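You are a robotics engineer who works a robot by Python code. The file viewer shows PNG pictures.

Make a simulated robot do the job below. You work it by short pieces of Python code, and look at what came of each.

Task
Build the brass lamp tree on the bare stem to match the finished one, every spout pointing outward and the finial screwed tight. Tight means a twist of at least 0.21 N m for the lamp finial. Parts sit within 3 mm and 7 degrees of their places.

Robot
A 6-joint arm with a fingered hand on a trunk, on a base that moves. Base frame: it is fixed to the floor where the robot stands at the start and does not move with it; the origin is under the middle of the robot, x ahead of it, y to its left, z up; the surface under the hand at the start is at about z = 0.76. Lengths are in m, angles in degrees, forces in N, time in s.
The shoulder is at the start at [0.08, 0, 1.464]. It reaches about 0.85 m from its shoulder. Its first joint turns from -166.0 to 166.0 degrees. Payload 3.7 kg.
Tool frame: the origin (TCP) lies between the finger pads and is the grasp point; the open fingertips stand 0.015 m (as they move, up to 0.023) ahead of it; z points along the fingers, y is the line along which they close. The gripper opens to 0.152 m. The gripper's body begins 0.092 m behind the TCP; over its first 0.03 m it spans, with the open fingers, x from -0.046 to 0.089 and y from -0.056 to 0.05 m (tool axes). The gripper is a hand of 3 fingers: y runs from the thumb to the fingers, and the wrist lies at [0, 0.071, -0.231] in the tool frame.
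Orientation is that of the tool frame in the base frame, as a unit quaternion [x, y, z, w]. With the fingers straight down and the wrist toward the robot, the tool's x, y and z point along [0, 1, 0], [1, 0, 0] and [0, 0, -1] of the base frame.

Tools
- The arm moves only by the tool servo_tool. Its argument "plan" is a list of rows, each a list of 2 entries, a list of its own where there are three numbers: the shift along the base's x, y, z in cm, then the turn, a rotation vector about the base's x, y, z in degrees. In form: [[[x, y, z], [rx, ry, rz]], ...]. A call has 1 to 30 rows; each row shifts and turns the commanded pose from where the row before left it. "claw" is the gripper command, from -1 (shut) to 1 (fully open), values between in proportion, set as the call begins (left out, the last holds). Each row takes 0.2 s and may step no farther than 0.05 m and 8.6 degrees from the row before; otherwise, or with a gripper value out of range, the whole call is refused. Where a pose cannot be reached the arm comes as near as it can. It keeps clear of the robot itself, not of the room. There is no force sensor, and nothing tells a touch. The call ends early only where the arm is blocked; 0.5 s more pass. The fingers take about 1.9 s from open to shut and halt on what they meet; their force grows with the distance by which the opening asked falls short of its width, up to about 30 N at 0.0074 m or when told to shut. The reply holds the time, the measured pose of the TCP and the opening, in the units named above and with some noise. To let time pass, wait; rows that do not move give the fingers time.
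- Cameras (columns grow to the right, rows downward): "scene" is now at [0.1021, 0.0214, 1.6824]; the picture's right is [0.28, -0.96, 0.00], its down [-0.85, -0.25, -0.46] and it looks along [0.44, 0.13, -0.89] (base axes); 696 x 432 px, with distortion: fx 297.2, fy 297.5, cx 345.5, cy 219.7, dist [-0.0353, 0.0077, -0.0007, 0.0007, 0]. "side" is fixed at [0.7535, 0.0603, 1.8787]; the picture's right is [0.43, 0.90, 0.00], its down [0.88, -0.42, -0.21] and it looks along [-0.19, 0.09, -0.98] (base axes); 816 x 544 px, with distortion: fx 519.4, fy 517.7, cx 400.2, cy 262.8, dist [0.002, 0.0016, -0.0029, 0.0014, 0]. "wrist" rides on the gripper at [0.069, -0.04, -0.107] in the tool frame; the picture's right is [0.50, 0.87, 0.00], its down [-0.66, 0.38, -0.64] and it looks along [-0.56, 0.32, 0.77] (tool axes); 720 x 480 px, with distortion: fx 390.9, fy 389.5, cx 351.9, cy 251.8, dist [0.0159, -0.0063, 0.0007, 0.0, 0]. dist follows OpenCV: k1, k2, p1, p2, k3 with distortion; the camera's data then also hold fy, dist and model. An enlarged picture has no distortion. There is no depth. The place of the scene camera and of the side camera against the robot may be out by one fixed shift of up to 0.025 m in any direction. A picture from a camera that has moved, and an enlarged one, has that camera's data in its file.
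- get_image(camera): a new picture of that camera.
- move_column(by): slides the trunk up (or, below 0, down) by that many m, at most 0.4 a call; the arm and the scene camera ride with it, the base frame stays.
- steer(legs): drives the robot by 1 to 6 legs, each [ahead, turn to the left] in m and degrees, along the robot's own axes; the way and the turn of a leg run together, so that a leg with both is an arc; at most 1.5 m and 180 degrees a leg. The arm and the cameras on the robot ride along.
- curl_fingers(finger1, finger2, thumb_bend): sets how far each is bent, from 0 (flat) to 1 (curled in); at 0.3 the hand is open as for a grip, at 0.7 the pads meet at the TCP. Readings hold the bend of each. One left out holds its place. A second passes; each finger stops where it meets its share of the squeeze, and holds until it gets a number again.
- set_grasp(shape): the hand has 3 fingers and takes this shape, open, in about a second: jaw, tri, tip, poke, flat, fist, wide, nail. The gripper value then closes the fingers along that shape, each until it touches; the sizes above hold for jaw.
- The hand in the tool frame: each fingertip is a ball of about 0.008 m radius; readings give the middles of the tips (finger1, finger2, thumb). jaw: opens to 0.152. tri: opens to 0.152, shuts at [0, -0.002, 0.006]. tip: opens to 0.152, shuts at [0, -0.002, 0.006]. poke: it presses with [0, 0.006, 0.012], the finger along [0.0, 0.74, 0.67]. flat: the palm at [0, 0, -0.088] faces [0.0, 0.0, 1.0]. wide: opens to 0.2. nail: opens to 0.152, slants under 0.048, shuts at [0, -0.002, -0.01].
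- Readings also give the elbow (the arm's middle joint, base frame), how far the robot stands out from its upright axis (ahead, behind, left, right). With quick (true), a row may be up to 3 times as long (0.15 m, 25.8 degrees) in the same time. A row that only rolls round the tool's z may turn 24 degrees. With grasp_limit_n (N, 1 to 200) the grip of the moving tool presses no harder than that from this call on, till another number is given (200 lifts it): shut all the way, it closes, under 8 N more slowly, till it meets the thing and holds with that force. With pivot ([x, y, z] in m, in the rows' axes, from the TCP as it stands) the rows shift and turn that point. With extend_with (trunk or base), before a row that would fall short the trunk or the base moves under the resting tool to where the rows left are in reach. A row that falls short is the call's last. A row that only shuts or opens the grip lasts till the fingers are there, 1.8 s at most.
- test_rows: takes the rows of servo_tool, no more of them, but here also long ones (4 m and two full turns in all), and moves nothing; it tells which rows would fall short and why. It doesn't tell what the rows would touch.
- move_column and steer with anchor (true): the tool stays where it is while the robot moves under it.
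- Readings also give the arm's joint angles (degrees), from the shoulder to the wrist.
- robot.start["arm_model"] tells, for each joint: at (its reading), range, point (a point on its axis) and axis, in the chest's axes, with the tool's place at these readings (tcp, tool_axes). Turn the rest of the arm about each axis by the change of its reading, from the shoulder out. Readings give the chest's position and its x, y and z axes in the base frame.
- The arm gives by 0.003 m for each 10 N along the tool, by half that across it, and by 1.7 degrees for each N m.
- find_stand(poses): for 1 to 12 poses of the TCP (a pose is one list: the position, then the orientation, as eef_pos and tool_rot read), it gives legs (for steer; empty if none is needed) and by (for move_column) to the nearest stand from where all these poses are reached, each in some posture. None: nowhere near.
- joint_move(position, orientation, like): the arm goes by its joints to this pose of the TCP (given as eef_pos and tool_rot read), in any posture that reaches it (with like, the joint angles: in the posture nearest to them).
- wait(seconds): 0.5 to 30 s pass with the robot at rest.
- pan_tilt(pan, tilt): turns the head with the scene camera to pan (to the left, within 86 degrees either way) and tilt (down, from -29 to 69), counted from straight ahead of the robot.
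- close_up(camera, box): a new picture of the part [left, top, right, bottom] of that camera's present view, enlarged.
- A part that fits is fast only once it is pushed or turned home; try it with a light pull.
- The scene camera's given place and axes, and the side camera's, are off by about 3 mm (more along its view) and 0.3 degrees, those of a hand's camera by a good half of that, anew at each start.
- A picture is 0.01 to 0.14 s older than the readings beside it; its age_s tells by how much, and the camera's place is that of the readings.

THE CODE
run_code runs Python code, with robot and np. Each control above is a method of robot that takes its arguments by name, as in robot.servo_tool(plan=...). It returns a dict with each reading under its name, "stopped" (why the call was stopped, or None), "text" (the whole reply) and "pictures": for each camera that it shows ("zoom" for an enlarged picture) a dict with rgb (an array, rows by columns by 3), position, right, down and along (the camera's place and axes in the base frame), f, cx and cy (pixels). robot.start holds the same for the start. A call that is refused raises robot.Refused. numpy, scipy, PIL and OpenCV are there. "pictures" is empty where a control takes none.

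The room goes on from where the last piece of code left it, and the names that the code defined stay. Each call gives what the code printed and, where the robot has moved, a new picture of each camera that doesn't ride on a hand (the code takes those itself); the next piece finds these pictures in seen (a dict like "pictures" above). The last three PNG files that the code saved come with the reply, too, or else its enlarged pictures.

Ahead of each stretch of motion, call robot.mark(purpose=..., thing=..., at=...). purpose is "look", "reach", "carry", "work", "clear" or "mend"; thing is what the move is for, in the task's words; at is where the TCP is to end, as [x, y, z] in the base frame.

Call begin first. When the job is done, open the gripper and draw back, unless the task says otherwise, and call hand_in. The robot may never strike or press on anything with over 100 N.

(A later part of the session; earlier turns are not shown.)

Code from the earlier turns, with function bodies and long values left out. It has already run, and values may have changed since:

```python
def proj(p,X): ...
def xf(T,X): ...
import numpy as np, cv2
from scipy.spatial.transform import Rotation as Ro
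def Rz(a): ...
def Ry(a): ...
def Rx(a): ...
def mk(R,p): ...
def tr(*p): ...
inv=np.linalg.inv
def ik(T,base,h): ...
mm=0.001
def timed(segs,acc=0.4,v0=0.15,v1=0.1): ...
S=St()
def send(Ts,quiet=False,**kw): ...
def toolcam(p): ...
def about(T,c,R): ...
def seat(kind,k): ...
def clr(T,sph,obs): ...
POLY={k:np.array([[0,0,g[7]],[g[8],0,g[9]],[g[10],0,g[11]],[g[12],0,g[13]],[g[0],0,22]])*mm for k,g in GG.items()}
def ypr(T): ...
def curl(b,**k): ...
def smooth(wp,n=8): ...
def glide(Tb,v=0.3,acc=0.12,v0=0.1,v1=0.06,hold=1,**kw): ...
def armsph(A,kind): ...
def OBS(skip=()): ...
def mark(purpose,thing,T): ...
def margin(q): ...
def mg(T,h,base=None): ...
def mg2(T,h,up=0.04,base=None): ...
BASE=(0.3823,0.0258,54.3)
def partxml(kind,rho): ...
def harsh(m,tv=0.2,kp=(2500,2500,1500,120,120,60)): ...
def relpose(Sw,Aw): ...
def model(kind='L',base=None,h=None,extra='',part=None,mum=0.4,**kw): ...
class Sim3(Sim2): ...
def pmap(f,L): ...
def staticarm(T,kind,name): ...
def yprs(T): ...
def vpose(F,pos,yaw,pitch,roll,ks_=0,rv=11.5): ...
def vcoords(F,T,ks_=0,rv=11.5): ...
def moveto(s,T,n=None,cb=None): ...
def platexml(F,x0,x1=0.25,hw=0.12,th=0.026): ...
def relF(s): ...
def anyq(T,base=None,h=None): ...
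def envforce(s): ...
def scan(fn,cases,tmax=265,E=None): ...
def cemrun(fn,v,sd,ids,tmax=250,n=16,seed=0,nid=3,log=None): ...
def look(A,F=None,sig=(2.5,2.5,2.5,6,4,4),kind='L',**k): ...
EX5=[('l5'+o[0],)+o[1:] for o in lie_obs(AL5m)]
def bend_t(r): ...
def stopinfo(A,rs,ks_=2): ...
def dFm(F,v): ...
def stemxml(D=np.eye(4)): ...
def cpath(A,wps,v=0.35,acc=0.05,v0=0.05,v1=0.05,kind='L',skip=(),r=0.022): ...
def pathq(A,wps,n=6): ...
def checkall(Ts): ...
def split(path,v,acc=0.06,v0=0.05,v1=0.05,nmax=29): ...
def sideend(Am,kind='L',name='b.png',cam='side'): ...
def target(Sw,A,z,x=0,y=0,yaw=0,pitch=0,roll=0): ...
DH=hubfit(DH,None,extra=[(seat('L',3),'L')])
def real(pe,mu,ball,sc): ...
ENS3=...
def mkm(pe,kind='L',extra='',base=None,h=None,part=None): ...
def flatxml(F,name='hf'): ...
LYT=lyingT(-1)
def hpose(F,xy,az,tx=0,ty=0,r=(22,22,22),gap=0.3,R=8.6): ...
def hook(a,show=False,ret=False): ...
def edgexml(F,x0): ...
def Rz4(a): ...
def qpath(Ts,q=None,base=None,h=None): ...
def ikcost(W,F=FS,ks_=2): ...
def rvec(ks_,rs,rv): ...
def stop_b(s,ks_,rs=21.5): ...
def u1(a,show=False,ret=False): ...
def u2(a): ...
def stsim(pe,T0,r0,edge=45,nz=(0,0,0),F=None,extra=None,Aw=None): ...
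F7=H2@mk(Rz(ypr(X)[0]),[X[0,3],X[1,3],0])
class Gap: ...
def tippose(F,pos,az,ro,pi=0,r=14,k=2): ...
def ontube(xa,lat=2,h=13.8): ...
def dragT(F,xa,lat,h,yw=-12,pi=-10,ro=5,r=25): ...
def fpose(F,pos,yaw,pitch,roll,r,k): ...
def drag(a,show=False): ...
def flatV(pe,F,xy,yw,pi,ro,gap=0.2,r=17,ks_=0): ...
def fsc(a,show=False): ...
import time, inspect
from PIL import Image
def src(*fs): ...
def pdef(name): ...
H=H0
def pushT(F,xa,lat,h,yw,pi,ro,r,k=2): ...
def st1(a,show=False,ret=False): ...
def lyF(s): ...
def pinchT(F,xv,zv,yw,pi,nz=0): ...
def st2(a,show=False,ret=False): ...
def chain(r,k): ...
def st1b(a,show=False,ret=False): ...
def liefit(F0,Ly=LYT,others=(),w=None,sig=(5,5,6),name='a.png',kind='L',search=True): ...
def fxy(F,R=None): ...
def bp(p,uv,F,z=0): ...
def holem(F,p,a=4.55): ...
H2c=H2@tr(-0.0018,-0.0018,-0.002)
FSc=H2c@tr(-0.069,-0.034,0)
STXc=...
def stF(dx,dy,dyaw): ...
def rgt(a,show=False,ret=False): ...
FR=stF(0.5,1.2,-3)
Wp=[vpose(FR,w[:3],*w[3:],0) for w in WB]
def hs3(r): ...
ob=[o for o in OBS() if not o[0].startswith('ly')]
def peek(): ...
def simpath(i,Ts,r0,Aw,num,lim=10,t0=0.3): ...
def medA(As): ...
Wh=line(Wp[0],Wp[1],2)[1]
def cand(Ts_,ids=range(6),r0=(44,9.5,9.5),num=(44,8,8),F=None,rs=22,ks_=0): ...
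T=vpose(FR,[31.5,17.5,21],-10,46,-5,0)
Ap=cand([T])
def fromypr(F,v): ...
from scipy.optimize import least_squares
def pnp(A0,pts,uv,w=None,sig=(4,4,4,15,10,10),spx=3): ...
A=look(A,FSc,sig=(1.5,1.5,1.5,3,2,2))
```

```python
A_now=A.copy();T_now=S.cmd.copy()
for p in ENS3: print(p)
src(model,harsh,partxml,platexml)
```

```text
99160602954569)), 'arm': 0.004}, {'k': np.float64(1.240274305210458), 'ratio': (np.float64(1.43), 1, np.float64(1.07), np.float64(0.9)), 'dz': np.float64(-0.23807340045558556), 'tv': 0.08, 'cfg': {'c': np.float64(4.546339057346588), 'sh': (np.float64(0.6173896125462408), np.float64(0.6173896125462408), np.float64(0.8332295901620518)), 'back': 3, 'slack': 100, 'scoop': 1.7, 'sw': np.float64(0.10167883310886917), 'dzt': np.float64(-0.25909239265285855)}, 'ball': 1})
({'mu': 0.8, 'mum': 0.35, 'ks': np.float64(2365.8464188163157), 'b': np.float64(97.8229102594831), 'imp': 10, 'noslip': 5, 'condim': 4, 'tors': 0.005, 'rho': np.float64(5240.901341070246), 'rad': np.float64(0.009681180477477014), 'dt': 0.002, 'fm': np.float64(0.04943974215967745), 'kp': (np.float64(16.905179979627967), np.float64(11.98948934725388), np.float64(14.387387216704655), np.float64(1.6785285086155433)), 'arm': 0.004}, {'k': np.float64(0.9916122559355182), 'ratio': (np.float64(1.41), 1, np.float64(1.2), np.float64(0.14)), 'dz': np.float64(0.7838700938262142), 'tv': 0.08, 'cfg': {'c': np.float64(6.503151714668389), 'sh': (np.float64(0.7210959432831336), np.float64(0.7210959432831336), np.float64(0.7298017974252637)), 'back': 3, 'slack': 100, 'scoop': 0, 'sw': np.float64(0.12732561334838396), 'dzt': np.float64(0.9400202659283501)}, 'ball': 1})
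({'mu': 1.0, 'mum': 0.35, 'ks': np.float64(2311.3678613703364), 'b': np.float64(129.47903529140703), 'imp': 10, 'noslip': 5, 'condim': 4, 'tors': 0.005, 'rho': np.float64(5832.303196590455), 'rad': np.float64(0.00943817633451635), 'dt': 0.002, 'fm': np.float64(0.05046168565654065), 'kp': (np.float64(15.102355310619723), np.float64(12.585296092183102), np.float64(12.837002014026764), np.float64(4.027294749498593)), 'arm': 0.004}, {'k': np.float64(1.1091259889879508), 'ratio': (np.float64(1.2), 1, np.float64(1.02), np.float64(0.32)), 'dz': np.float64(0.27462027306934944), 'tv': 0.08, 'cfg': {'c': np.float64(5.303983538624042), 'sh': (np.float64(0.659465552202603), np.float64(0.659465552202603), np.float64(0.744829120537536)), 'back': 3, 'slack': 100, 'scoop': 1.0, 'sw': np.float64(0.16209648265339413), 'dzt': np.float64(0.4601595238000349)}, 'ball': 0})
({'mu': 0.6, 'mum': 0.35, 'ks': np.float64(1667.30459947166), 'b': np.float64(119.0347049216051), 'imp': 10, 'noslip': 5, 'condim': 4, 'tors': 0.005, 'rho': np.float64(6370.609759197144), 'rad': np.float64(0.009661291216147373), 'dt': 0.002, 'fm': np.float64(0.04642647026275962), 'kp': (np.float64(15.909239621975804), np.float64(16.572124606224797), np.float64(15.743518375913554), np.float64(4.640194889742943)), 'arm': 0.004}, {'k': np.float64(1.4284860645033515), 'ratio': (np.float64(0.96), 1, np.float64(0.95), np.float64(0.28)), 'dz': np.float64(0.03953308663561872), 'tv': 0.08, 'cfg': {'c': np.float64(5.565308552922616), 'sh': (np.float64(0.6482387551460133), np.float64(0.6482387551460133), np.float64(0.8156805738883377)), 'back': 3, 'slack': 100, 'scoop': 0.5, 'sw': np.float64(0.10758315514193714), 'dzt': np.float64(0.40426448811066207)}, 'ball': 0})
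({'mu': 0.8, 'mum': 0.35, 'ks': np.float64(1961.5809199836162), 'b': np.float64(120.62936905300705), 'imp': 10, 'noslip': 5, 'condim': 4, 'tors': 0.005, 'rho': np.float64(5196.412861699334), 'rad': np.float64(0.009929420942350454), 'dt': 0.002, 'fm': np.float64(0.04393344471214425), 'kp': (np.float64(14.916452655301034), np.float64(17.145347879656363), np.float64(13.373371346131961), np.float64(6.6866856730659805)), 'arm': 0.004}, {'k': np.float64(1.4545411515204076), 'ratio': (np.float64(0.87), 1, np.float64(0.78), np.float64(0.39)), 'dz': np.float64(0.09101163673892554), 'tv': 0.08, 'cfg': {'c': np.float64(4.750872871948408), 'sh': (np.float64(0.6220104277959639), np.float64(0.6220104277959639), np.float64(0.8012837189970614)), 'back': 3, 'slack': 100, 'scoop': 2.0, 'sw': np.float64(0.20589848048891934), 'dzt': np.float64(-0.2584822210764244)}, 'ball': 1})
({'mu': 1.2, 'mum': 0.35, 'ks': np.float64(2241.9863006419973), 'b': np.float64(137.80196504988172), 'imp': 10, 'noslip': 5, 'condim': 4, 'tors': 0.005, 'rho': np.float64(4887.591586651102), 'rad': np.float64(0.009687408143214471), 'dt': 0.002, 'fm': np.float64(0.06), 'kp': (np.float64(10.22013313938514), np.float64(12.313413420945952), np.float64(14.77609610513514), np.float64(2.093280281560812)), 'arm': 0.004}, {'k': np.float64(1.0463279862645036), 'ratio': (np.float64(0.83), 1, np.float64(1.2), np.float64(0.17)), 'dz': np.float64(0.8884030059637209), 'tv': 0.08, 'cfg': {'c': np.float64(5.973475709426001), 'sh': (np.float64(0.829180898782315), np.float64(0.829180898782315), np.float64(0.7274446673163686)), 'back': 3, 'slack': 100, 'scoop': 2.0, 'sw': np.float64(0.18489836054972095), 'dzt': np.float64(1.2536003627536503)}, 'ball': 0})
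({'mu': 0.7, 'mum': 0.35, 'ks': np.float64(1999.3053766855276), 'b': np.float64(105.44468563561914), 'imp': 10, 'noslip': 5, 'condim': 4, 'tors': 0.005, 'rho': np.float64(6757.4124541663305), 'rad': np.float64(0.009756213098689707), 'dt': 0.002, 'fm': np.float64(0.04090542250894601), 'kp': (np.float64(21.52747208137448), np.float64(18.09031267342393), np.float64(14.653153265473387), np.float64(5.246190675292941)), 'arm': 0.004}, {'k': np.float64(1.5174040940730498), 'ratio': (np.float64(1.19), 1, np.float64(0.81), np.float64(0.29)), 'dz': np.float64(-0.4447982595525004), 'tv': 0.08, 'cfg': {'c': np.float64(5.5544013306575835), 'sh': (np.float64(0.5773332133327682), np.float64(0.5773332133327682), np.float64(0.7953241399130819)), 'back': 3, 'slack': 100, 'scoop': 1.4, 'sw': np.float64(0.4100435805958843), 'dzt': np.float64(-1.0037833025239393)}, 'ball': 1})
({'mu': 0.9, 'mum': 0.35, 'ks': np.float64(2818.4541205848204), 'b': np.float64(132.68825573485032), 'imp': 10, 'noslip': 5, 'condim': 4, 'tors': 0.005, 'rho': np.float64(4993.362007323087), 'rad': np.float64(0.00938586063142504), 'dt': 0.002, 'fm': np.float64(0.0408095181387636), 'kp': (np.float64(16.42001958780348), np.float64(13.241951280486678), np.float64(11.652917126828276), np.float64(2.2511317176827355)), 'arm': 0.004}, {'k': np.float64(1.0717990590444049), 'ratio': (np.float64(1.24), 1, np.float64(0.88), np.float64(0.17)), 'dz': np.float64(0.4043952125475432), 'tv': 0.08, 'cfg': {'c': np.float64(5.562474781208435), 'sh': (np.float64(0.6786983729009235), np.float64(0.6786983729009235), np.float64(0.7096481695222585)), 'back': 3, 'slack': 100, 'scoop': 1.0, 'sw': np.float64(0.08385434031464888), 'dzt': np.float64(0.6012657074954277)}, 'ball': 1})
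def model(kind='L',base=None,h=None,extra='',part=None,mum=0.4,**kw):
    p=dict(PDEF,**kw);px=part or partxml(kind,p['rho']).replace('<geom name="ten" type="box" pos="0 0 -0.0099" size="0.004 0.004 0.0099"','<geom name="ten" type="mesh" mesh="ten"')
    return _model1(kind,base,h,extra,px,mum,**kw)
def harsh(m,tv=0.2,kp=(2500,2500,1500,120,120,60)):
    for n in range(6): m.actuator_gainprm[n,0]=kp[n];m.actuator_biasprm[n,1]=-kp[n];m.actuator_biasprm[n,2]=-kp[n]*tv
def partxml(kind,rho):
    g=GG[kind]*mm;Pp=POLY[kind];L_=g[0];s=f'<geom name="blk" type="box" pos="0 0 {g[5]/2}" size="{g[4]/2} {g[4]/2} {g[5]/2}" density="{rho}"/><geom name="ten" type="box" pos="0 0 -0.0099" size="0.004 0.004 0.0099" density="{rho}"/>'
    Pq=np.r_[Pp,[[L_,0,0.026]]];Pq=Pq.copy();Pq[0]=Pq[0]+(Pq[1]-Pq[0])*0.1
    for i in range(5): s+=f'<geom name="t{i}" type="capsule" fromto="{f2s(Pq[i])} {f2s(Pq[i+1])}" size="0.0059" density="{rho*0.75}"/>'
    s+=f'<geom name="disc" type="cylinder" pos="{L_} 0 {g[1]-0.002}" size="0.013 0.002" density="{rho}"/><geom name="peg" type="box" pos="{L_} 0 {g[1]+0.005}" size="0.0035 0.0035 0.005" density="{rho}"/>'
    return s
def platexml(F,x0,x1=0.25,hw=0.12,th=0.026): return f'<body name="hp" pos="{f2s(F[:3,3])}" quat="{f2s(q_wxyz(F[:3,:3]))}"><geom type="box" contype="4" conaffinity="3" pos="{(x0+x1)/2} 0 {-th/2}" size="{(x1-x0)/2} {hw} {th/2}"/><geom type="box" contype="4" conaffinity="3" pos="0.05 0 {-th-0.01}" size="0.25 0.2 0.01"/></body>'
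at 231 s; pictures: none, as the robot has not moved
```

```python
import copy
OBSV=np.array([[22.9,20.8,22.5,-5.9,8.3,-60.9],[33.4,29.8,40.4,-14.8,19.1,-38.],[32.1,21.5,36.9,-6.6,15,-25.2]]);A_cl=fromypr(FSc,[26.2,19.9,6.6,-1.7,-3.3,-77.9])
def varpe(i,**k): p,e=copy.deepcopy(ENS3[i]);p.update(k);return p,e
def replay(pe,ret=False):
    m=mkm(pe,extra=edgexml(H2c,-0.024)+STXc);s=Sim3(m,anyq(Wp[0]),[44,15,9],Aw=A_cl).setup(pe[1]['cfg']);s.Tc=Wp[0];s.F=FSc;s.curl([44,8,8],0.3,10);o=[]
    moveto(s,Wh,5);o.append(relF(s));moveto(s,Wp[1],5);moveto(s,Wp[2],10);s.step(0.2);o.append(relF(s));moveto(s,T_now,6);s.step(0.3);o.append(relF(s))
    return s if ret else np.array(o)
t0=time.time();cases=[(i,mum,mu) for i in(2,3,5,10) for mum in(0.35,0.55,0.8) for mu in(0.6,0.9,1.2) if mu>=mum]
R_=pmap(lambda c:replay(varpe(c[0],mum=c[1],mu=c[2])),cases)
for c,r in zip(cases,R_): print(c,r[:,3].round(0),r[:,5].round(0),'err %.1f'%np.sqrt((((r-OBSV)/[1,1,1,2,1,4])**2).mean()))
print(time.time()-t0)
```

```text
(2, 0.35, 0.6) [ -5. -14. -14.] [-67. -50.  -7.] err 2.1
(2, 0.35, 0.9) [ -7. -10. -11.] [-67. -40.  -6.] err 1.9
(2, 0.35, 1.2) [-8. -1. -1.] [-67. -20.  -8.] err 2.8
(2, 0.55, 0.6) [ -4. -16. -18.] [-67. -49.  -5.] err 2.1
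(2, 0.55, 0.9) [ -6. -15. -16.] [-67. -45. -12.] err 1.7
(2, 0.55, 1.2) [ -7. -15. -14.] [-60. -48. -27.] err 1.8
(2, 0.8, 0.9) [ -5. -18. -19.] [-67. -43. -14.] err 2.0
(2, 0.8, 1.2) [ -4. -19. -19.] [-75. -50. -21.] err 2.3
(3, 0.35, 0.6) [ -5. -14. -14.] [-67. -48.  -8.] err 2.0
(3, 0.35, 0.9) [-6. -9. -9.] [-67. -40.  -8.] err 1.9
(3, 0.35, 1.2) [ -7. -16.  -7.] [-84. -35. -17.] err 2.5
(3, 0.55, 0.6) [ -4. -17. -18.] [-67. -48.  -7.] err 2.1
(3, 0.55, 0.9) [ -5. -16. -14.] [-67. -44. -11.] err 1.8
(3, 0.55, 1.2) [ -4. -20. -17.] [-82. -48. -15.] err 2.8
(3, 0.8, 0.9) [ -4. -17. -16.] [-67. -42. -11.] err 1.9
(3, 0.8, 1.2) [ -3. -19. -17.] [-81. -45. -15.] err 2.5
(5, 0.35, 0.6) [ -4. -14. -14.] [-67. -49.  -7.] err 2.0
(5, 0.35, 0.9) [-5. -8. -8.] [-67. -41. -12.] err 1.7
(5, 0.35, 1.2) [-5. -7. -7.] [-74. -40. -30.] err 2.1
(5, 0.55, 0.6) [ -3. -16. -18.] [-67. -48.  -5.] err 2.1
(5, 0.55, 0.9) [ -4. -14. -13.] [-67. -46. -12.] err 1.7
(5, 0.55, 1.2) [ -3. -16. -14.] [-74. -51. -26.] err 2.1
(5, 0.8, 0.9) [ -4. -16. -16.] [-67. -44. -11.] err 1.7
(5, 0.8, 1.2) [ -3. -18. -16.] [-75. -47. -13.] err 2.1
(10, 0.35, 0.6) [ -5. -15. -16.] [-67. -50.  -8.] err 2.1
(10, 0.35, 0.9) [ -6. -10. -10.] [-67. -42.  -8.] err 1.9
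(10, 0.35, 1.2) [ -6. -14. -10.] [-74. -40. -24.] err 2.0
(10, 0.55, 0.6) [ -4. -18. -20.] [-67. -49.  -6.] err 2.2
(10, 0.55, 0.9) [ -5. -16. -15.] [-67. -46. -12.] err 1.8
(10, 0.55, 1.2) [ -4. -17. -15.] [-74. -50. -23.] err 2.2
(10, 0.8, 0.9) [ -4. -18. -18.] [-67. -44. -12.] err 1.9
(10, 0.8, 1.2) [ -4. -19. -18.] [-76. -47. -16.] err 2.3
12.840591430664062
at 231 s; pictures: none, as the robot has not moved
```

```python
rg=np.random.default_rng(1);PES=[]
for j in range(420):
    i=rg.integers(12);pe=varpe(i,mum=round(rg.uniform(0.2,0.6),2),mu=round(rg.uniform(0.85,1.6),2),tors=float(rg.choice([0.002,0.005,0.01])),rho=float(rg.uniform(4000,8500)));PES.append(pe)
def safe(pe):
    try: return replay(pe)
    except Exception: return np.zeros((3,6))
t0=time.time();R_=np.array(pmap(safe,PES));er=np.sqrt((((R_-OBSV)/[1.5,1.5,1.5,2,1,3.5])**2).mean((1,2)));o=np.argsort(er)
for j in o[:14]: p=PES[j][0];print(round(er[j],2),p['mu'],p['mum'],p['tors'],round(p['rho']),PES[j][1]['ball'],R_[j][:,3].round(0),R_[j][:,5].round(0),R_[j][2,:3])
ENS4=[PES[j] for j in o[:12]];print(time.time()-t0)
```

```text
1.07 1.08 0.52 0.002 6041 0 [ -6. -12. -10.] [-67. -39. -25.] [36.1 23.  36.7]
1.09 1.07 0.57 0.002 6427 0 [ -6. -14. -12.] [-67. -43. -22.] [35.3 22.4 36.7]
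1.18 1.1 0.55 0.005 6084 0 [ -6. -13. -13.] [-67. -44. -20.] [35.2 22.4 36.7]
1.23 1.1 0.47 0.005 6731 0 [ -7. -11. -10.] [-67. -40. -21.] [36.5 23.  36.1]
1.25 1.14 0.45 0.005 7041 0 [ -7. -11. -10.] [-67. -40. -26.] [36.9 23.5 36.1]
1.28 1.0 0.45 0.002 5507 0 [ -7. -10.  -9.] [-67. -44. -22.] [36.5 22.5 35.9]
1.28 1.11 0.49 0.002 4175 0 [-7. -9. -8.] [-67. -37. -21.] [36.4 22.6 36.1]
1.31 1.0 0.45 0.002 5096 0 [-7. -9. -9.] [-67. -38. -16.] [35.9 21.5 36.3]
1.32 1.04 0.44 0.002 6506 0 [-7. -9. -8.] [-67. -43. -25.] [36.9 23.  35.9]
1.33 1.12 0.39 0.002 6448 1 [ -6. -11.  -8.] [-67. -38. -25.] [37.3 22.8 35.8]
1.35 1.19 0.44 0.002 5527 1 [ -5. -11.  -8.] [-67. -35. -27.] [37.2 23.5 36. ]
1.38 1.07 0.36 0.01 8333 0 [ -6. -12. -12.] [-67. -40. -17.] [36.8 22.3 36.2]
1.39 0.96 0.42 0.005 5719 0 [-6. -9. -9.] [-67. -36. -14.] [35.8 21.5 36.4]
1.39 1.06 0.49 0.002 4604 1 [ -6. -14. -11.] [-67. -44. -17.] [36.2 21.2 35.8]
131.36894512176514
at 231 s; pictures: none, as the robot has not moved
```

```python
gS=Gap(edgexml(H2c,-0.024)+STXc,F7@LYT)
def simfrom(pe,Ts_,r0,num,Aw,F=None,extra=None,n=5,kind='L'):
    m=mkm(pe,kind,extra=(edgexml(H2c,-0.024)+STXc) if extra is None else extra);s=Sim3(m,anyq(S.cmd),list(r0),Aw=Aw).setup(pe[1]['cfg']);s.Tc=S.cmd;s.F=FSc if F is None else F;s.curl(list(num),0.3,10);s.r0=relF(s);s.Fm=[0]
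    for T in Ts_: moveto(s,T,n,lambda i,s_:s.Fm.append(envforce(s_)))
    s.step(0.15);return s
Aw_=tr(0,0,0.0007)@S.cmd@A
print([simfrom(pe,[],[44,9,9],[44,8,8],Aw_).r0.round(0).tolist() for pe in ENS4[:6]])
def c4(a):
    i,v,nz=a;T=vpose(FSc,v[:3],*v[3:6],0);k=mg(T,H)
    if k<8: return [40]
    s=simfrom(ENS4[i],[T],[44,9,9],[44,8,8],Aw_);r=relF(s);b=stop_b(s,0,22);vc=vcoords(s.bT('part'),s.tool(),0);g=min(gS(T,[44,9,9],('n0','n3','nf')).values())
    c=(r[5]/5)**2+(b[1]/1.2)**2+((vc[0]-28.5)/2.5)**2+(max(0,26.5-b[2])/1)**2+(max(0,b[2]-29)/2)**2+max(s.Fm)+(max(0,6-g)/2)**2+(max(0,abs(vc[5])-12)/5)**2
    return np.r_[10*np.log1p(c/10),r,b,vc,g]
v0=vcoords(FSc,S.cmd,0);print(v0,c4((0,v0,0)).round(1))
v,sd,lg=cemrun(c4,v0+[0,-5,0,0,3,15],np.array([3,5,3,8,5,8.]),np.arange(12),tmax=100,n=24)
print(np.array([c4((i,v,0)) for i in range(12)]).round(1))
```

```text
[[32.0, 21.0, 37.0, -8.0, 14.0, -20.0], [32.0, 21.0, 37.0, -8.0, 14.0, -19.0], [32.0, 21.0, 37.0, -8.0, 14.0, -20.0], [32.0, 21.0, 36.0, -7.0, 14.0, -22.0], [32.0, 21.0, 36.0, -7.0, 14.0, -22.0], [32.0, 21.0, 36.0, -7.0, 14.0, -22.0]]
[ 31.7  18.5  21.  -13.   46.   -5. ] [ 11.9  31.7  20.9  36.8  -7.6  14.3 -19.6  10.    1.2  25.   33.3   3.    8.1  -6.7  33.9  16.   19. ]
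best 2.7 med 7.5 [31.9, 17.7, 20.9, -17.0, 49.4, 14.7]
best 2.9 med 6.9 [29.4, 11.3, 20.6, -13.0, 52.7, 11.9]
best 2.7 med 7.3 [29.4, 14.8, 19.0, -13.8, 52.6, 13.8]
best 1.7 med 6.2 [32.6, 16.6, 19.6, -15.4, 53.9, 12.9]
best 2.5 med 6.1 [34.7, 17.1, 21.3, -15.4, 55.6, 10.3]
best 2.2 med 4.9 [33.9, 16.8, 21.4, -17.0, 55.9, 12.4]
best 1.9 med 4.4 [33.5, 17.8, 21.6, -16.4, 55.9, 11.2]
best 2.2 med 4.6 [31.5, 19.0, 22.8, -16.7, 54.6, 13.8]
best 2.5 med 4.2 [32.5, 18.8, 23.4, -17.2, 53.9, 14.5]
best 2.1 med 3.7 [33.5, 16.8, 23.4, -15.5, 56.0, 13.2]
best 1.9 med 3.5 [33.8, 17.3, 22.1, -17.3, 56.4, 13.3]
best 2.0 med 3.7 [32.8, 18.0, 22.1, -19.0, 55.2, 13.8]
[[ 2.  33.2 14.9 36.3 -8.2 13.3  2.7 10.7  0.7 28.7 31.6  2.4  9.  -7.3 41.1 13.2  7.9]
 [ 2.  33.1 14.9 36.3 -8.3 13.3  2.9 10.7  0.7 28.7 31.6  2.3  9.  -7.1 41.  12.9  7.9]
 [ 1.9 33.2 14.9 36.4 -8.4 13.4  2.8 10.6  0.6 28.6 31.6  2.3  8.9 -7.  41.  13.   7.9]
 [ 2.  33.6 15.6 35.8 -7.5 12.9 -1.1 10.3 -0.2 29.3 31.1  2.6  9.6 -8.2 42.  17.   7.9]
 [ 2.  33.6 15.6 35.8 -7.4 12.9 -1.1 10.3 -0.2 29.3 31.1  2.6  9.6 -8.2 42.  17.   7.9]
 [ 2.1 33.5 15.6 35.7 -7.2 12.9 -1.2 10.4 -0.1 29.4 31.2  2.7  9.6 -8.5 42.1 17.2  7.9]
 [ 1.9 33.2 15.4 35.9 -7.4 13.   0.1 10.7  0.1 29.3 31.5  2.5  9.6 -8.2 41.8 15.9  7.9]
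 [ 2.  33.2 14.9 36.3 -7.9 13.3  1.9 10.6  0.7 28.7 31.6  2.6  9.  -7.6 41.2 14.   7.9]
 [ 2.2 33.5 15.6 35.7 -7.2 12.8 -1.3 10.5 -0.1 29.4 31.3  2.7  9.7 -8.5 42.1 17.3  7.9]
 [ 2.5 32.5 15.8 34.6 -9.5 11.9  1.9 11.2 -0.4 31.1 31.5  1.9 10.9 -6.4 42.6 13.5  7.9]
 [ 2.5 32.4 15.4 34.8 -8.9 12.1  2.8 11.2  0.2 30.9 31.7  2.  10.7 -6.8 42.3 12.7  7.9]
 [ 1.7 33.8 15.5 35.9 -7.8 13.  -0.6 10.2 -0.2 29.1 31.   2.5  9.4 -7.8 41.8 16.4  7.9]]
at 231 s; pictures: none, as the robot has not moved
```

```python
T=vpose(FSc,[32.8,18,22.1],-18,54.5,13.8,0);Ap=medA([simfrom(pe,[T],[44,9,9],[44,8,8],Aw_).A() for pe in ENS4[:4]]);print(clr(T,hs3([44,9,9]),ob),mg(T,H))
glide(T,v=0.35,acc=0.1,v0=0.08,v1=0.06,hold=2);print(S.tips.round(4).tolist())
A=look(Ap,FSc,sig=(2,2,2,8,3,3));stopinfo(A,(28,25,22),0);print(vcoords(S.cmd@A,S.cmd,0))
```

```text
(np.float64(8.9), 'a0b') 50
t=233.1 stop: None pos [0.7627, 0.0296, 0.8174] q [68.2, -15.7, 83.1, 32.5, -44.1, 20.6] h 1.4596 w 0.0343 bend [0.51, 0.7, 0.7] r [44.7, 7.8, 9.0] z [5.9, 7.5, 7.3]
   meas-cmd mm [ 1.1 -1.   0.6] deg [-0.05 -0.15  0.26]
[[0.0386, 0.0226, 0.0059], [-0.0069, 0.0036, 0.0075], [0.0005, -0.009, 0.0073]]
  fit ['147/153 med 0.51', '109/177 med 0.55']
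tube (y,z) at x=-15,0,15: [-7.95, -10.21] [0.97, -3.66] [9.88, 2.89] hump x 5.0 tenon end [ 13.16 -16.18  45.83]
in F [32.  15.4 38.  -6.6 14.8 -8.2] tip [-7.2 13.7  3.8] sd [0.  0.1 0.1 0.2 0.1 0.2]
stop dome in arm frame [(28, [4.3, -0.8, 30.4]), (25, [6.7, -0.3, 28.6]), (22, [9.1, 0.3, 26.8])] V tips [[32.3, 10.4, 13.5], [30.5, -2.9, 7.7]] stop tip [-6.1 -3.8 41. ]
[33.3  4.8  8.9 -7.9 40.5 24.4]
at 233 s; pictures: scene, side, a.png
```

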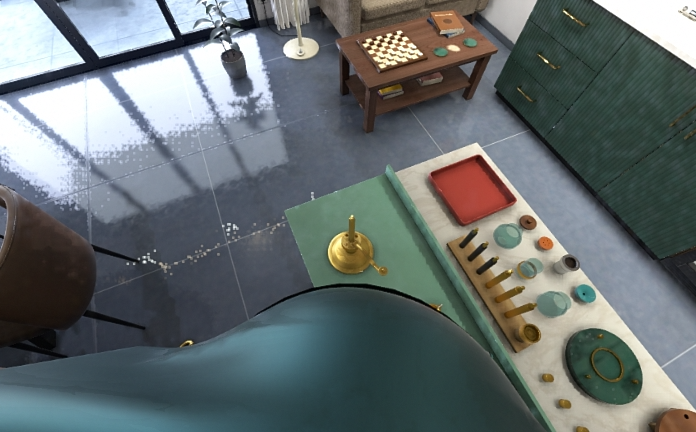

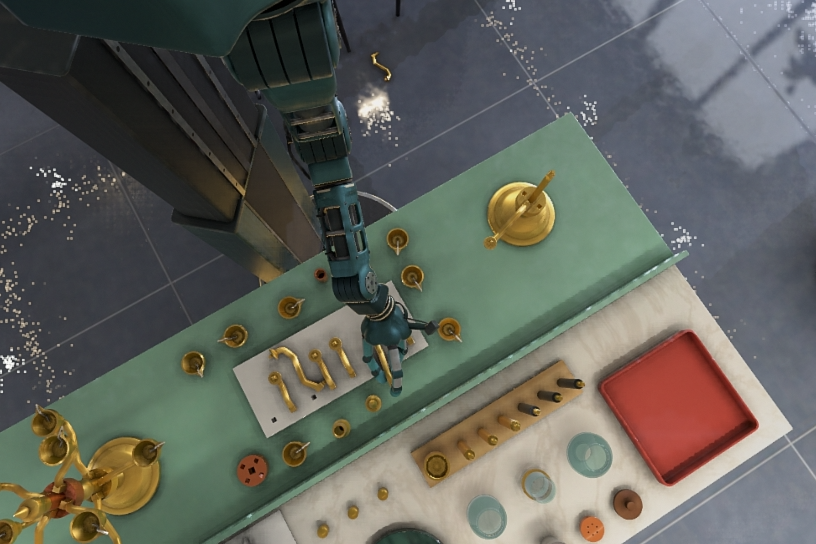

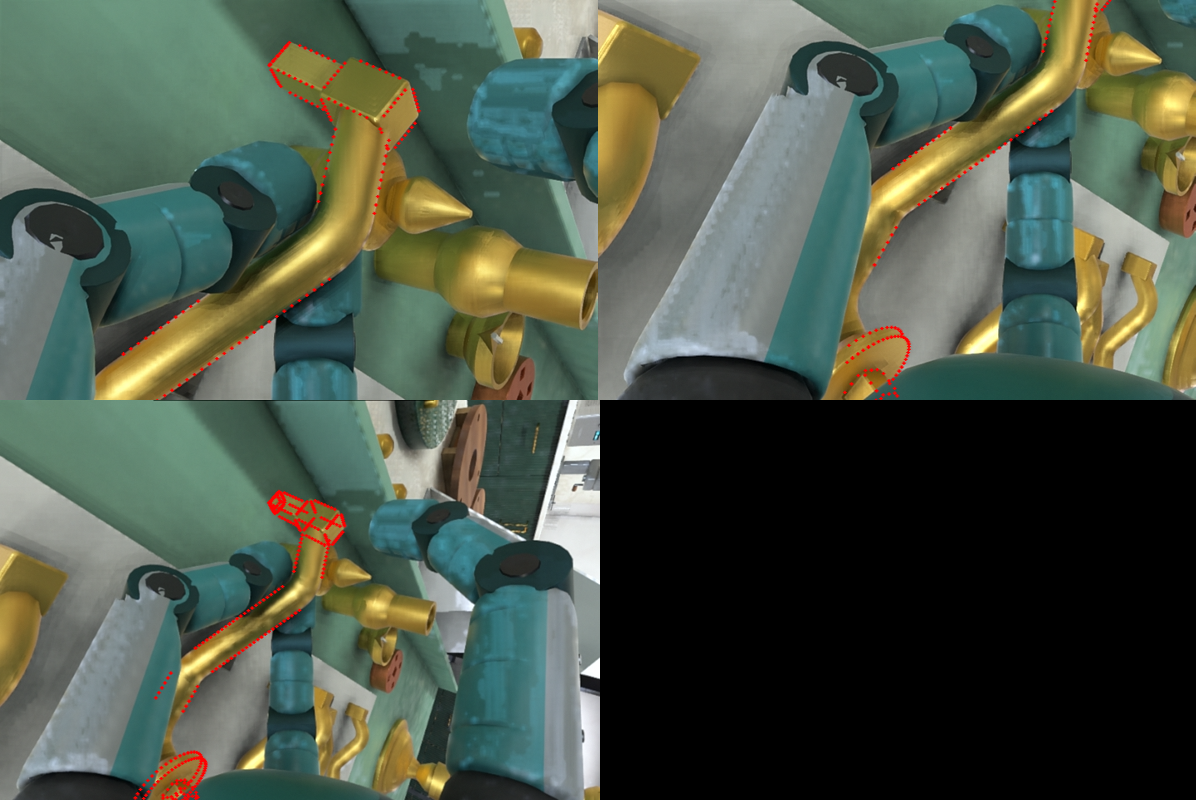

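```python
Aw=S.cmd@A;Aw_=tr(0,0,0.0007)@Aw;hp=xf(Aw,POLY['L'][1])[0];Rw=Rz(ypr(Aw)[0])
def rotF(T,c,Rw,y=0,p=0,r=0): return about(T,c,Rw@Rz(y)@Ry(p)@Rx(r)@Rw.T)
def lift4(a,ret=False):
    pe,(rs,dp,dr),nz=a;s=simfrom(pe,[],[44,9,9],[44,8,8],Aw_);s.curl([rs+nz,8,8],0.8,10);r1=relF(s);f1=s.fn()[0]
    T1=tr(0,0,0.004)@rotF(S.cmd,hp,Rw,p=-dp*0.5,r=dr*0.3);T2=tr(0,0,0.02)@rotF(S.cmd,hp,Rw,p=-dp,r=dr);moveto(s,T1,4);moveto(s,T2,5);moveto(s,tr(0,0,0.02)@T2,3);s.step(0.3);r=relF(s);A1=s.A();b=xf(inv(A1),s.tips()[0]*mm)[0]*1000
    if ret: return s
    for v in([0.02,0,0],[0,0.02,0],[-0.02,-0.02,0]): moveto(s,tr(*v)@s.Tc,2)
    s.step(0.2);d1=np.abs(relpose(A1,s.A())[3:]).max();s.m.geom_friction[:,0]=0.25;s.step(0.4)
    for v in([0.02,0,0],[0,0.02,0],[-0.02,-0.02,0]): moveto(s,tr(*v)@s.Tc,2)
    s.step(0.2);d2=np.abs(relpose(A1,s.A())[3:]).max();return np.r_[r[2]>60,d1<2,d2<8,d2<25,r[3:],b,f1,d2]
scan(lift4,[(24,17,6),(26,20,6),(28,24,6),(22,15,6)],E=ENS4[:8])
print([[mg2(seat('L',k)@vpose(np.eye(4),[31,4,9],-8,p_,ro,0),H) for ro in(15,25)] for k in(1,2) for p_ in(30,38)])
```

```text
(24, 17, 6) ok [8, 8, 8, 8] med [-3.8, -1.2, -3.4, 9.7, 0.0, 29.2, 0.7, 5.7]
(26, 20, 6) ok [8, 8, 8, 8] med [-3.8, -1.7, -6.4, 8.1, -0.7, 28.5, 0.0, 6.0]
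(28, 24, 6) ok [8, 8, 8, 8] med [-3.3, -1.9, -8.4, 5.7, -0.9, 27.4, 0.0, 5.4]
(22, 15, 6) ok [8, 8, 8, 8] med [-4.0, -0.1, -0.7, 10.4, 1.2, 29.3, 2.1, 1.1]
[[-99, -99], [-99, -99], [32, 25], [36, 28]]
at 233 s; pictures: none, as the robot has not moved
```

```python
gs=Gap(stemxml()+staticarm(seat('L',3),'L','n3'),seat('L',2))
for rs,dp in((24,17),(26,20),(28,24)):
    s=lift4((ENS4[0],(rs,dp,6),0),ret=True);Af=s.A();T=seat('L',2)@inv(Af);print(rs,vcoords(np.eye(4),inv(Af),0),gs(T,[rs,9,9],('ns','n3')),mg2(T,H),[clr(T,hs3([rs,9,9]),[o for o in OBS() if not o[0].startswith('st')])])
curl([bend_t(26.5),0.70,0.70])
A=look(A,FSc,sig=(1,1,1,2,2,2),search=False);stopinfo(A,(26.5,),0);print(vcoords(S.cmd@A,S.cmd,0))
```

```text
24 [31.7  5.1 10.2 -8.9 38.8 23.8] {'ns': 6.5, 'n3': 17.5} 29 [(np.float64(12.9), 'hubB')]
26 [34.3  5.6  9.4 -7.9 37.7 27.1] {'ns': 7.4, 'n3': 18.3} 26 [(np.float64(15.1), 'hubB')]
28 [34.9  5.9  9.3 -6.8 33.7 29.4] {'ns': 4.3, 'n3': 16.2} 23 [(np.float64(15.5), 'hubB')]
t=234.4 stop: None pos [0.7627, 0.0296, 0.8173] q [68.3, -15.6, 83.1, 32.5, -44.2, 20.6] h 1.4596 w 0.0182 bend [0.6, 0.69, 0.7] r [27.3, 10.0, 8.6] z [5.9, 7.0, 6.5]
[[0.0234, 0.014, 0.0059], [-0.0083, 0.0055, 0.007], [0.0004, -0.0086, 0.0065]]
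  fit ['133/139 med 0.52', '110/187 med 0.44']
tube (y,z) at x=-15,0,15: [-6.97, -10.35] [2.27, -3.8] [11.5, 2.76] hump x 4.6 tenon end [ 15.74 -17.66  43.68]
in F [ 32.5  16.4  38.6  -5.7  15.5 -13.1] tip [-7.3 10.5  5.6] sd [0.  0.1 0.1 0.2 0.1 0.2]
stop dome in arm frame [(26.5, [5.3, -1.5, 28.3])] V tips [[33.3, 12.2, 14.9], [30.9, -2.4, 7.4]] stop tip [ 7.4 -2.  29.5]
[33.3  5.1  8.5 -9.  40.8 29.5]
at 234 s; pictures: scene, side, a.png
```

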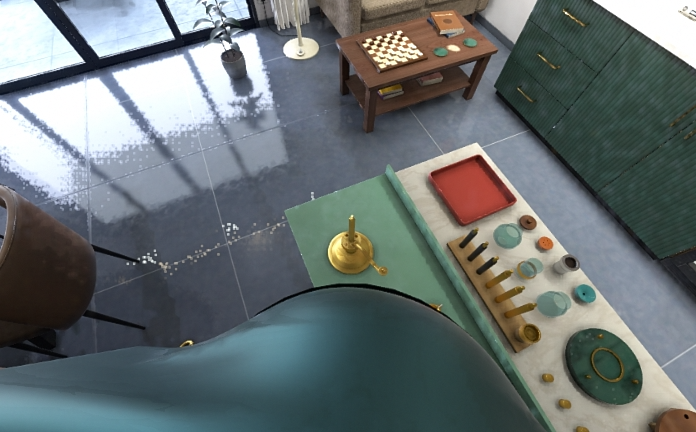

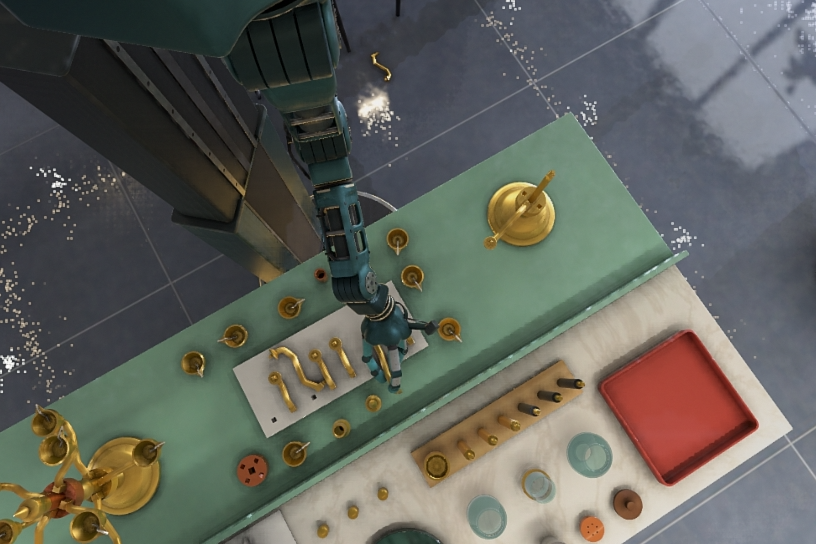

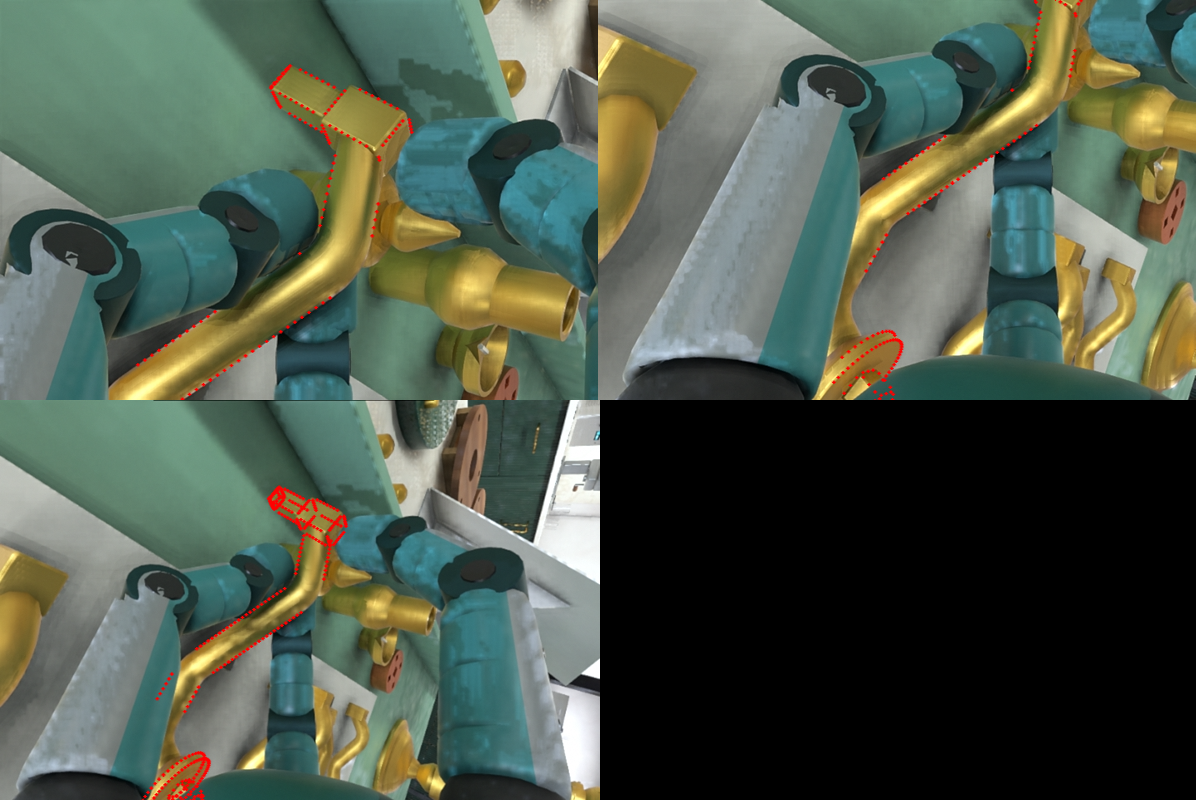

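```python
Aw=S.cmd@A;Aw_=tr(0,0,0.0007)@Aw;hp=xf(Aw,POLY['L'][1])[0];Rw=Rz(ypr(Aw)[0])
def lpath(dy,dp,dr,dr0=0):
    T0=rotF(S.cmd,hp,Rw,y=dy,r=dr0);return [T0,tr(0,0,0.004)@rotF(T0,hp,Rw,p=-dp*0.5,r=dr*0.3),tr(0,0,0.02)@rotF(T0,hp,Rw,p=-dp,r=dr)]
def lift4(a,ret=False):
    pe,c,nz=a;Ts_=lpath(*c);s=simfrom(pe,Ts_+[tr(0,0,0.02)@Ts_[-1]],[27.3+nz,10,9],[27.3+nz,8,8],dFm(FSc,[0,nz*0.5,0])@Aw_,n=4);s.step(0.2);r=relF(s);A1=s.A();b=xf(inv(A1),s.tips()[0]*mm)[0]*1000
    if ret: return s
    for v in([0.02,0,0],[0,0.02,0],[-0.02,-0.02,0]): moveto(s,tr(*v)@s.Tc,2)
    s.step(0.2);d1=np.abs(relpose(A1,s.A())[3:]).max();s.m.geom_friction[:,0]=0.25;s.step(0.4)
    for v in([0.02,0,0],[0,0.02,0],[-0.02,-0.02,0]): moveto(s,tr(*v)@s.Tc,2)
    s.step(0.2);d2=np.abs(relpose(A1,s.A())[3:]).max();return np.r_[r[2]>60,d1<2,d2<8,d2<25,r[3:],b,vcoords(np.eye(4),inv(A1),0)[3:],d2]
print([simfrom(pe,[],[27.3,10,9],[27.3,8,8],Aw_).r0.round(0).tolist() for pe in ENS4[:4]])
scan(lift4,[(0,20,6),(0,20,12),(-5,20,10),(-8,20,10),(-4,20,5,6)],E=ENS4)
```

```text
[[32.0, 15.0, 38.0, -5.0, 15.0, -11.0], [32.0, 15.0, 38.0, -5.0, 15.0, -11.0], [32.0, 15.0, 38.0, -5.0, 15.0, -11.0], [32.0, 16.0, 37.0, -5.0, 14.0, -12.0]]
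(0, 20, 6) ok [12, 12, 12, 12] med [-2.8, 1.2, -9.3, 6.6, -0.5, 27.8, -8.0, 34.6, 32.1, 4.8]
(0, 20, 12) ok [12, 12, 12, 12] med [-0.8, 1.0, -4.2, 6.5, -0.5, 27.8, -7.9, 34.6, 32.6, 4.2]
(-5, 20, 10) ok [12, 12, 10, 12] med [-2.3, 2.8, -2.4, 6.4, 1.4, 27.4, -10.7, 33.4, 30.8, 3.6]
(-8, 20, 10) ok [12, 11, 8, 9] med [-3.2, 4.0, 0.4, 6.1, 2.7, 27.0, -12.4, 32.4, 29.8, 6.4]
(-4, 20, 5, 6) ok [12, 12, 12, 12] med [-5.0, 1.8, -1.2, 6.3, -0.7, 27.7, -6.8, 33.7, 30.0, 3.7]
at 234 s; pictures: none, as the robot has not moved
```

```python
c=(-2,20,9,3);Ts_=lpath(*c);path=smooth([S.cmd]+Ts_)
print([min(gS(T,[27.3,10,9],('n0','n3','nf')).values()) for T in path[::4]],[mg(T,H) for T in path[::6]])
Ap=medA([lift4((pe,c,0),ret=True).A() for pe in ENS4[:4]])
mark('carry','long arm',seat('L',2)@inv(Ap))
Ts=timed([(path,0.3)],acc=0.08,v0=0.06,v1=0.05);send(Ts+[Ts[-1]]*2);print(S.tips.round(4).tolist())
A=look(Ap,FSc,sig=(1.5,1.5,1.5,4,3,3));stopinfo(A,(27,),0);print(vcoords(S.cmd@A,S.cmd,0))
```

```text
[8.6, 6.5, 9.2, 12.4, 16.2, 20.7, 24.7] [50, 50, 52, 50, 43]
t=237.5 stop: None pos [0.7587, 0.0298, 0.8381] q [54.5, -10.1, 92.7, 4.1, -71.5, 52.2] h 1.4596 w 0.0153 bend [0.61, 0.7, 0.69] r [24.5, 8.1, 8.3] z [6.4, 6.7, 6.0]
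   meas-cmd mm [-0.7  0.5  0.2] deg [-0.09 -0.06 -0.26]
[[0.0212, 0.0123, 0.0064], [-0.0071, 0.0039, 0.0067], [0.0001, -0.0083, 0.006]]
  fit ['111/125 med 0.42', '89/114 med 0.41']
tube (y,z) at x=-15,0,15: [-8.87, -7.96] [0.47, -3.15] [9.82, 1.65] hump x 3.5 tenon end [ 14.57 -13.39  46.22]
in F [34.2 15.2 56.9 -4.5  0.3  6.4] tip [ 5.7 22.3 14. ] sd [0.1 0.1 0.1 0.2 0.1 0.2]
stop dome in arm frame [(27, [2.7, 0.1, 28.3])] V tips [[31.9, 10.3, 14.9], [30.8, -3.0, 10.1]] stop tip [ 7.2  0.  27.5]
[32.7  4.4  9.9 -5.9 34.4 22.7]
at 238 s; pictures: scene, side, a.png
```

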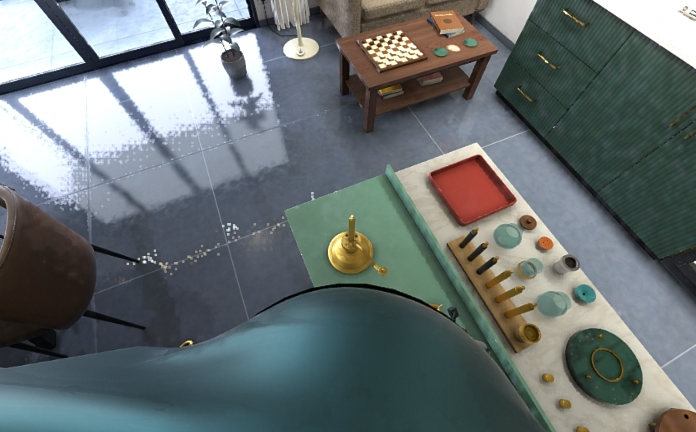

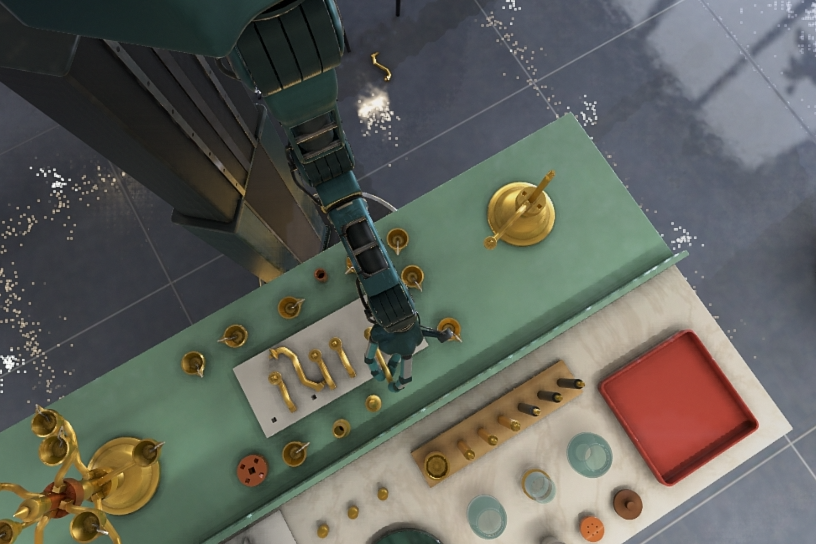

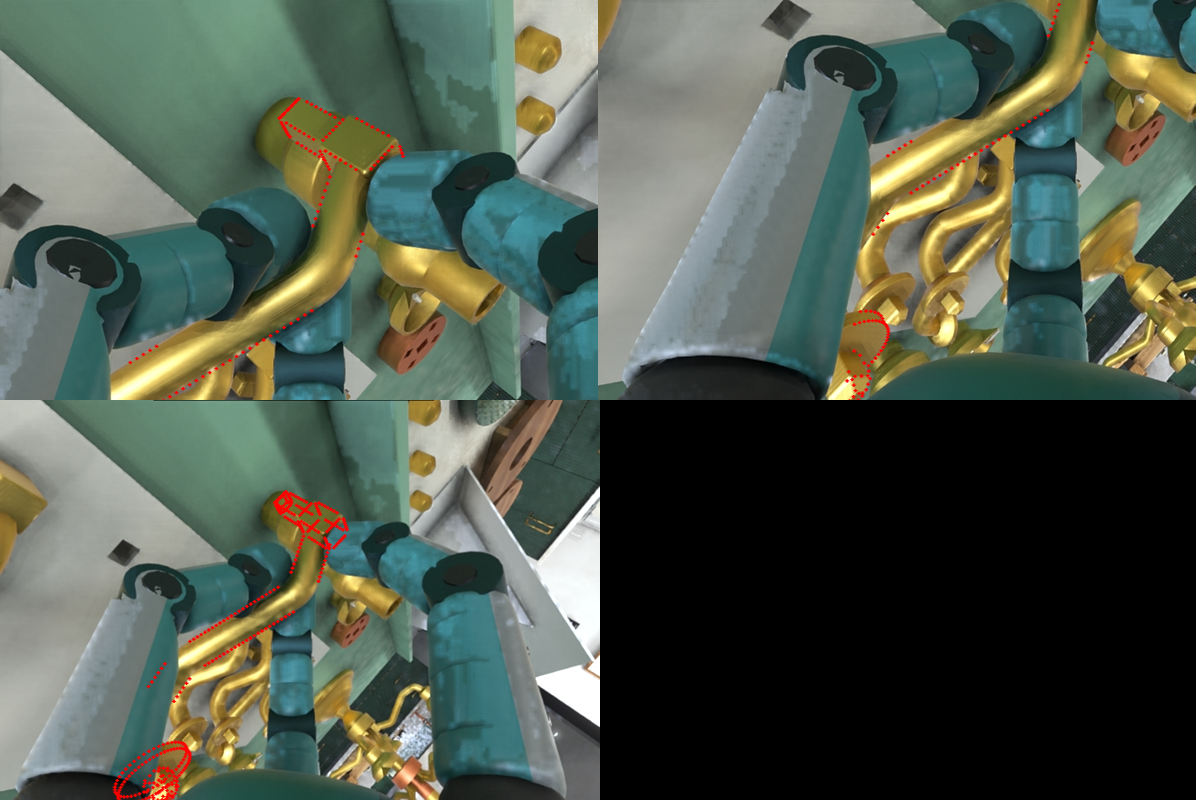

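```python
EXTRA=EX5;A_pick=A.copy();Aw=S.cmd@A;y0=ypr(Aw)[0]%360;S2=DH@seat('L',2);y1=ypr(S2)[0]%360;print(y0,y1,Aw[:3,3],S2[:3,3])
def P(xyz,yaw,roll=0,pitch=0): return mk(Rz(yaw)@Ry(pitch)@Rx(roll),xyz)
res=[]
for p1 in((0.72,0.16),(0.76,0.18),(0.68,0.14)):
  for p2 in((0.56,0.30),(0.60,0.30),(0.64,0.33)):
    for ya in(0,15,30):
      for z2 in(0.90,0.935):
        wps=[P(Aw[:3,3]+[-0.004,0.012,0.035],y0+2,5),P([*p1,0.90+(z2-0.9)*0.7],y0+10+ya*0.5,3),P([*p2,z2],y1+ya-10,2),S2@tr(0.035,0.008,0.034+(z2-0.9)*0.5),S2@tr(0.008,0,0.028)]
        Q=pathq(A,wps,5)
        if Q is None: continue
        sph=np.r_[hs3([25,9,9]),armsph(A,'L')];c=min(clr(a@inv(A),sph,[o for o in OBS() if o[0][:2] in('L3','a0','c0','c1','c3')])[0] for a in smooth([Aw]+wps,6))
        res.append((round(min(margin(q) for q in Q)),c,round(np.abs(Q[:,4]).min()),round(Q[:,1].min()),round(np.abs(np.diff(Q,axis=0)).sum()),p1,p2,ya,z2))
res.sort(key=lambda a:-min(a[0],a[1],a[2]));[print(r) for r in res[:12]];print(ik(S2@inv(A),BASE,H)[0])
```

```text
179.5 201.1 [0.7908 0.0277 0.8185] [0.5515 0.445  0.8603]
(18, np.float64(18.7), 72, -14, 331, (0.76, 0.18), (0.6, 0.3), 0, 0.935)
(20, np.float64(16.2), 72, -14, 320, (0.76, 0.18), (0.64, 0.33), 15, 0.935)
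(18, np.float64(16.1), 72, -13, 314, (0.76, 0.18), (0.64, 0.33), 0, 0.935)
(13, np.float64(18.7), 72, -17, 352, (0.76, 0.18), (0.56, 0.3), 0, 0.935)
(13, np.float64(15.3), 72, -17, 336, (0.76, 0.18), (0.64, 0.33), 30, 0.935)
(11, np.float64(18.7), 72, -18, 328, (0.76, 0.18), (0.56, 0.3), 0, 0.9)
(18, np.float64(10.6), 72, -15, 306, (0.76, 0.18), (0.6, 0.3), 0, 0.9)
(6, np.float64(17.2), 72, -19, 338, (0.72, 0.16), (0.64, 0.33), 0, 0.935)
(5, np.float64(18.7), 72, -20, 343, (0.72, 0.16), (0.6, 0.3), 0, 0.935)
(4, np.float64(18.7), 72, -20, 344, (0.76, 0.18), (0.6, 0.3), 15, 0.935)
(3, np.float64(10.1), 72, -20, 320, (0.72, 0.16), (0.6, 0.3), 0, 0.9)
(2, np.float64(10.6), 72, -20, 322, (0.76, 0.18), (0.6, 0.3), 15, 0.9)
[array([-37.42  ,   6.9836,  84.522 ,  -6.7912, -77.7533, 124.6213]), array([-37.42  ,   6.9836,  84.522 , 173.2088,  77.7533, -55.3787])]
at 238 s; pictures: none, as the robot has not moved
```

```python
wps=[P(Aw[:3,3]+[-0.002,0.012,0.035],y0+2,5),P([0.76,0.18,0.922],y0+12,3),P([0.62,0.315,0.935],y1-5,1),S2@tr(0.032,0.010,0.050),S2@tr(0.008,0,0.028)]
Ts=cpath(A,wps,v=0.38,r=0.02);t=checkall(Ts)
PATH=[a@inv(A) for a in smooth([S.cmd@A]+wps,12)];LL=split(PATH,0.38);print([len(t_) for t_ in LL])
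if 'every row' in t:
    mark('carry','long arm',S2@inv(A))
    send(LL[0]+[LL[0][-1]]);print(S.tips.round(4).tolist())
    A=look(A,None,new=True,search=False);stopinfo(A,(),0);print('change',relpose(A_pick,A).round(1),ypr(S.cmd@A))
```

```text
rows 36 margin 19 q4min 92 q2min -13 maxdq 5 tilt 45 zmax 0.955 {'hubB': '7@36', 'L3p': '10@24', 'stem': '12@36', 'stud': '15@36', 'a0t0': '18@0'}
q5 -96..-72
test: every row is in reach
[21, 21]
t=241.8 stop: None pos [0.6672, 0.2425, 0.9516] q [2.3, -13.5, 121.5, 0.2, -94.1, 91.1] h 1.4596 w 0.015 bend [0.61, 0.7, 0.69] r [24.5, 8.1, 8.3] z [6.4, 6.7, 6.0]
   meas-cmd mm [-0.3  0.2  0.5] deg [0.07 0.06 0.14]
[[0.0212, 0.0123, 0.0064], [-0.0071, 0.0039, 0.0067], [0.0001, -0.0083, 0.006]]
  fit ['111/130 med 0.32', '88/108 med 0.30']
tube (y,z) at x=-15,0,15: [-8.68, -8.44] [0.66, -3.42] [10.0, 1.6] hump x 3.9 tenon end [ 14.35 -12.99  46.27]
stop dome in arm frame [] V tips [[32.2, 10.2, 14.4], [31.1, -3.1, 9.6]] stop tip [ 7.7 -0.1 27.3]
change [-0.2  0.3  0.1  0.3 -0.6 -0.3] [-166.4   -0.6    2.2]
at 242 s; pictures: scene, side, a.png
```

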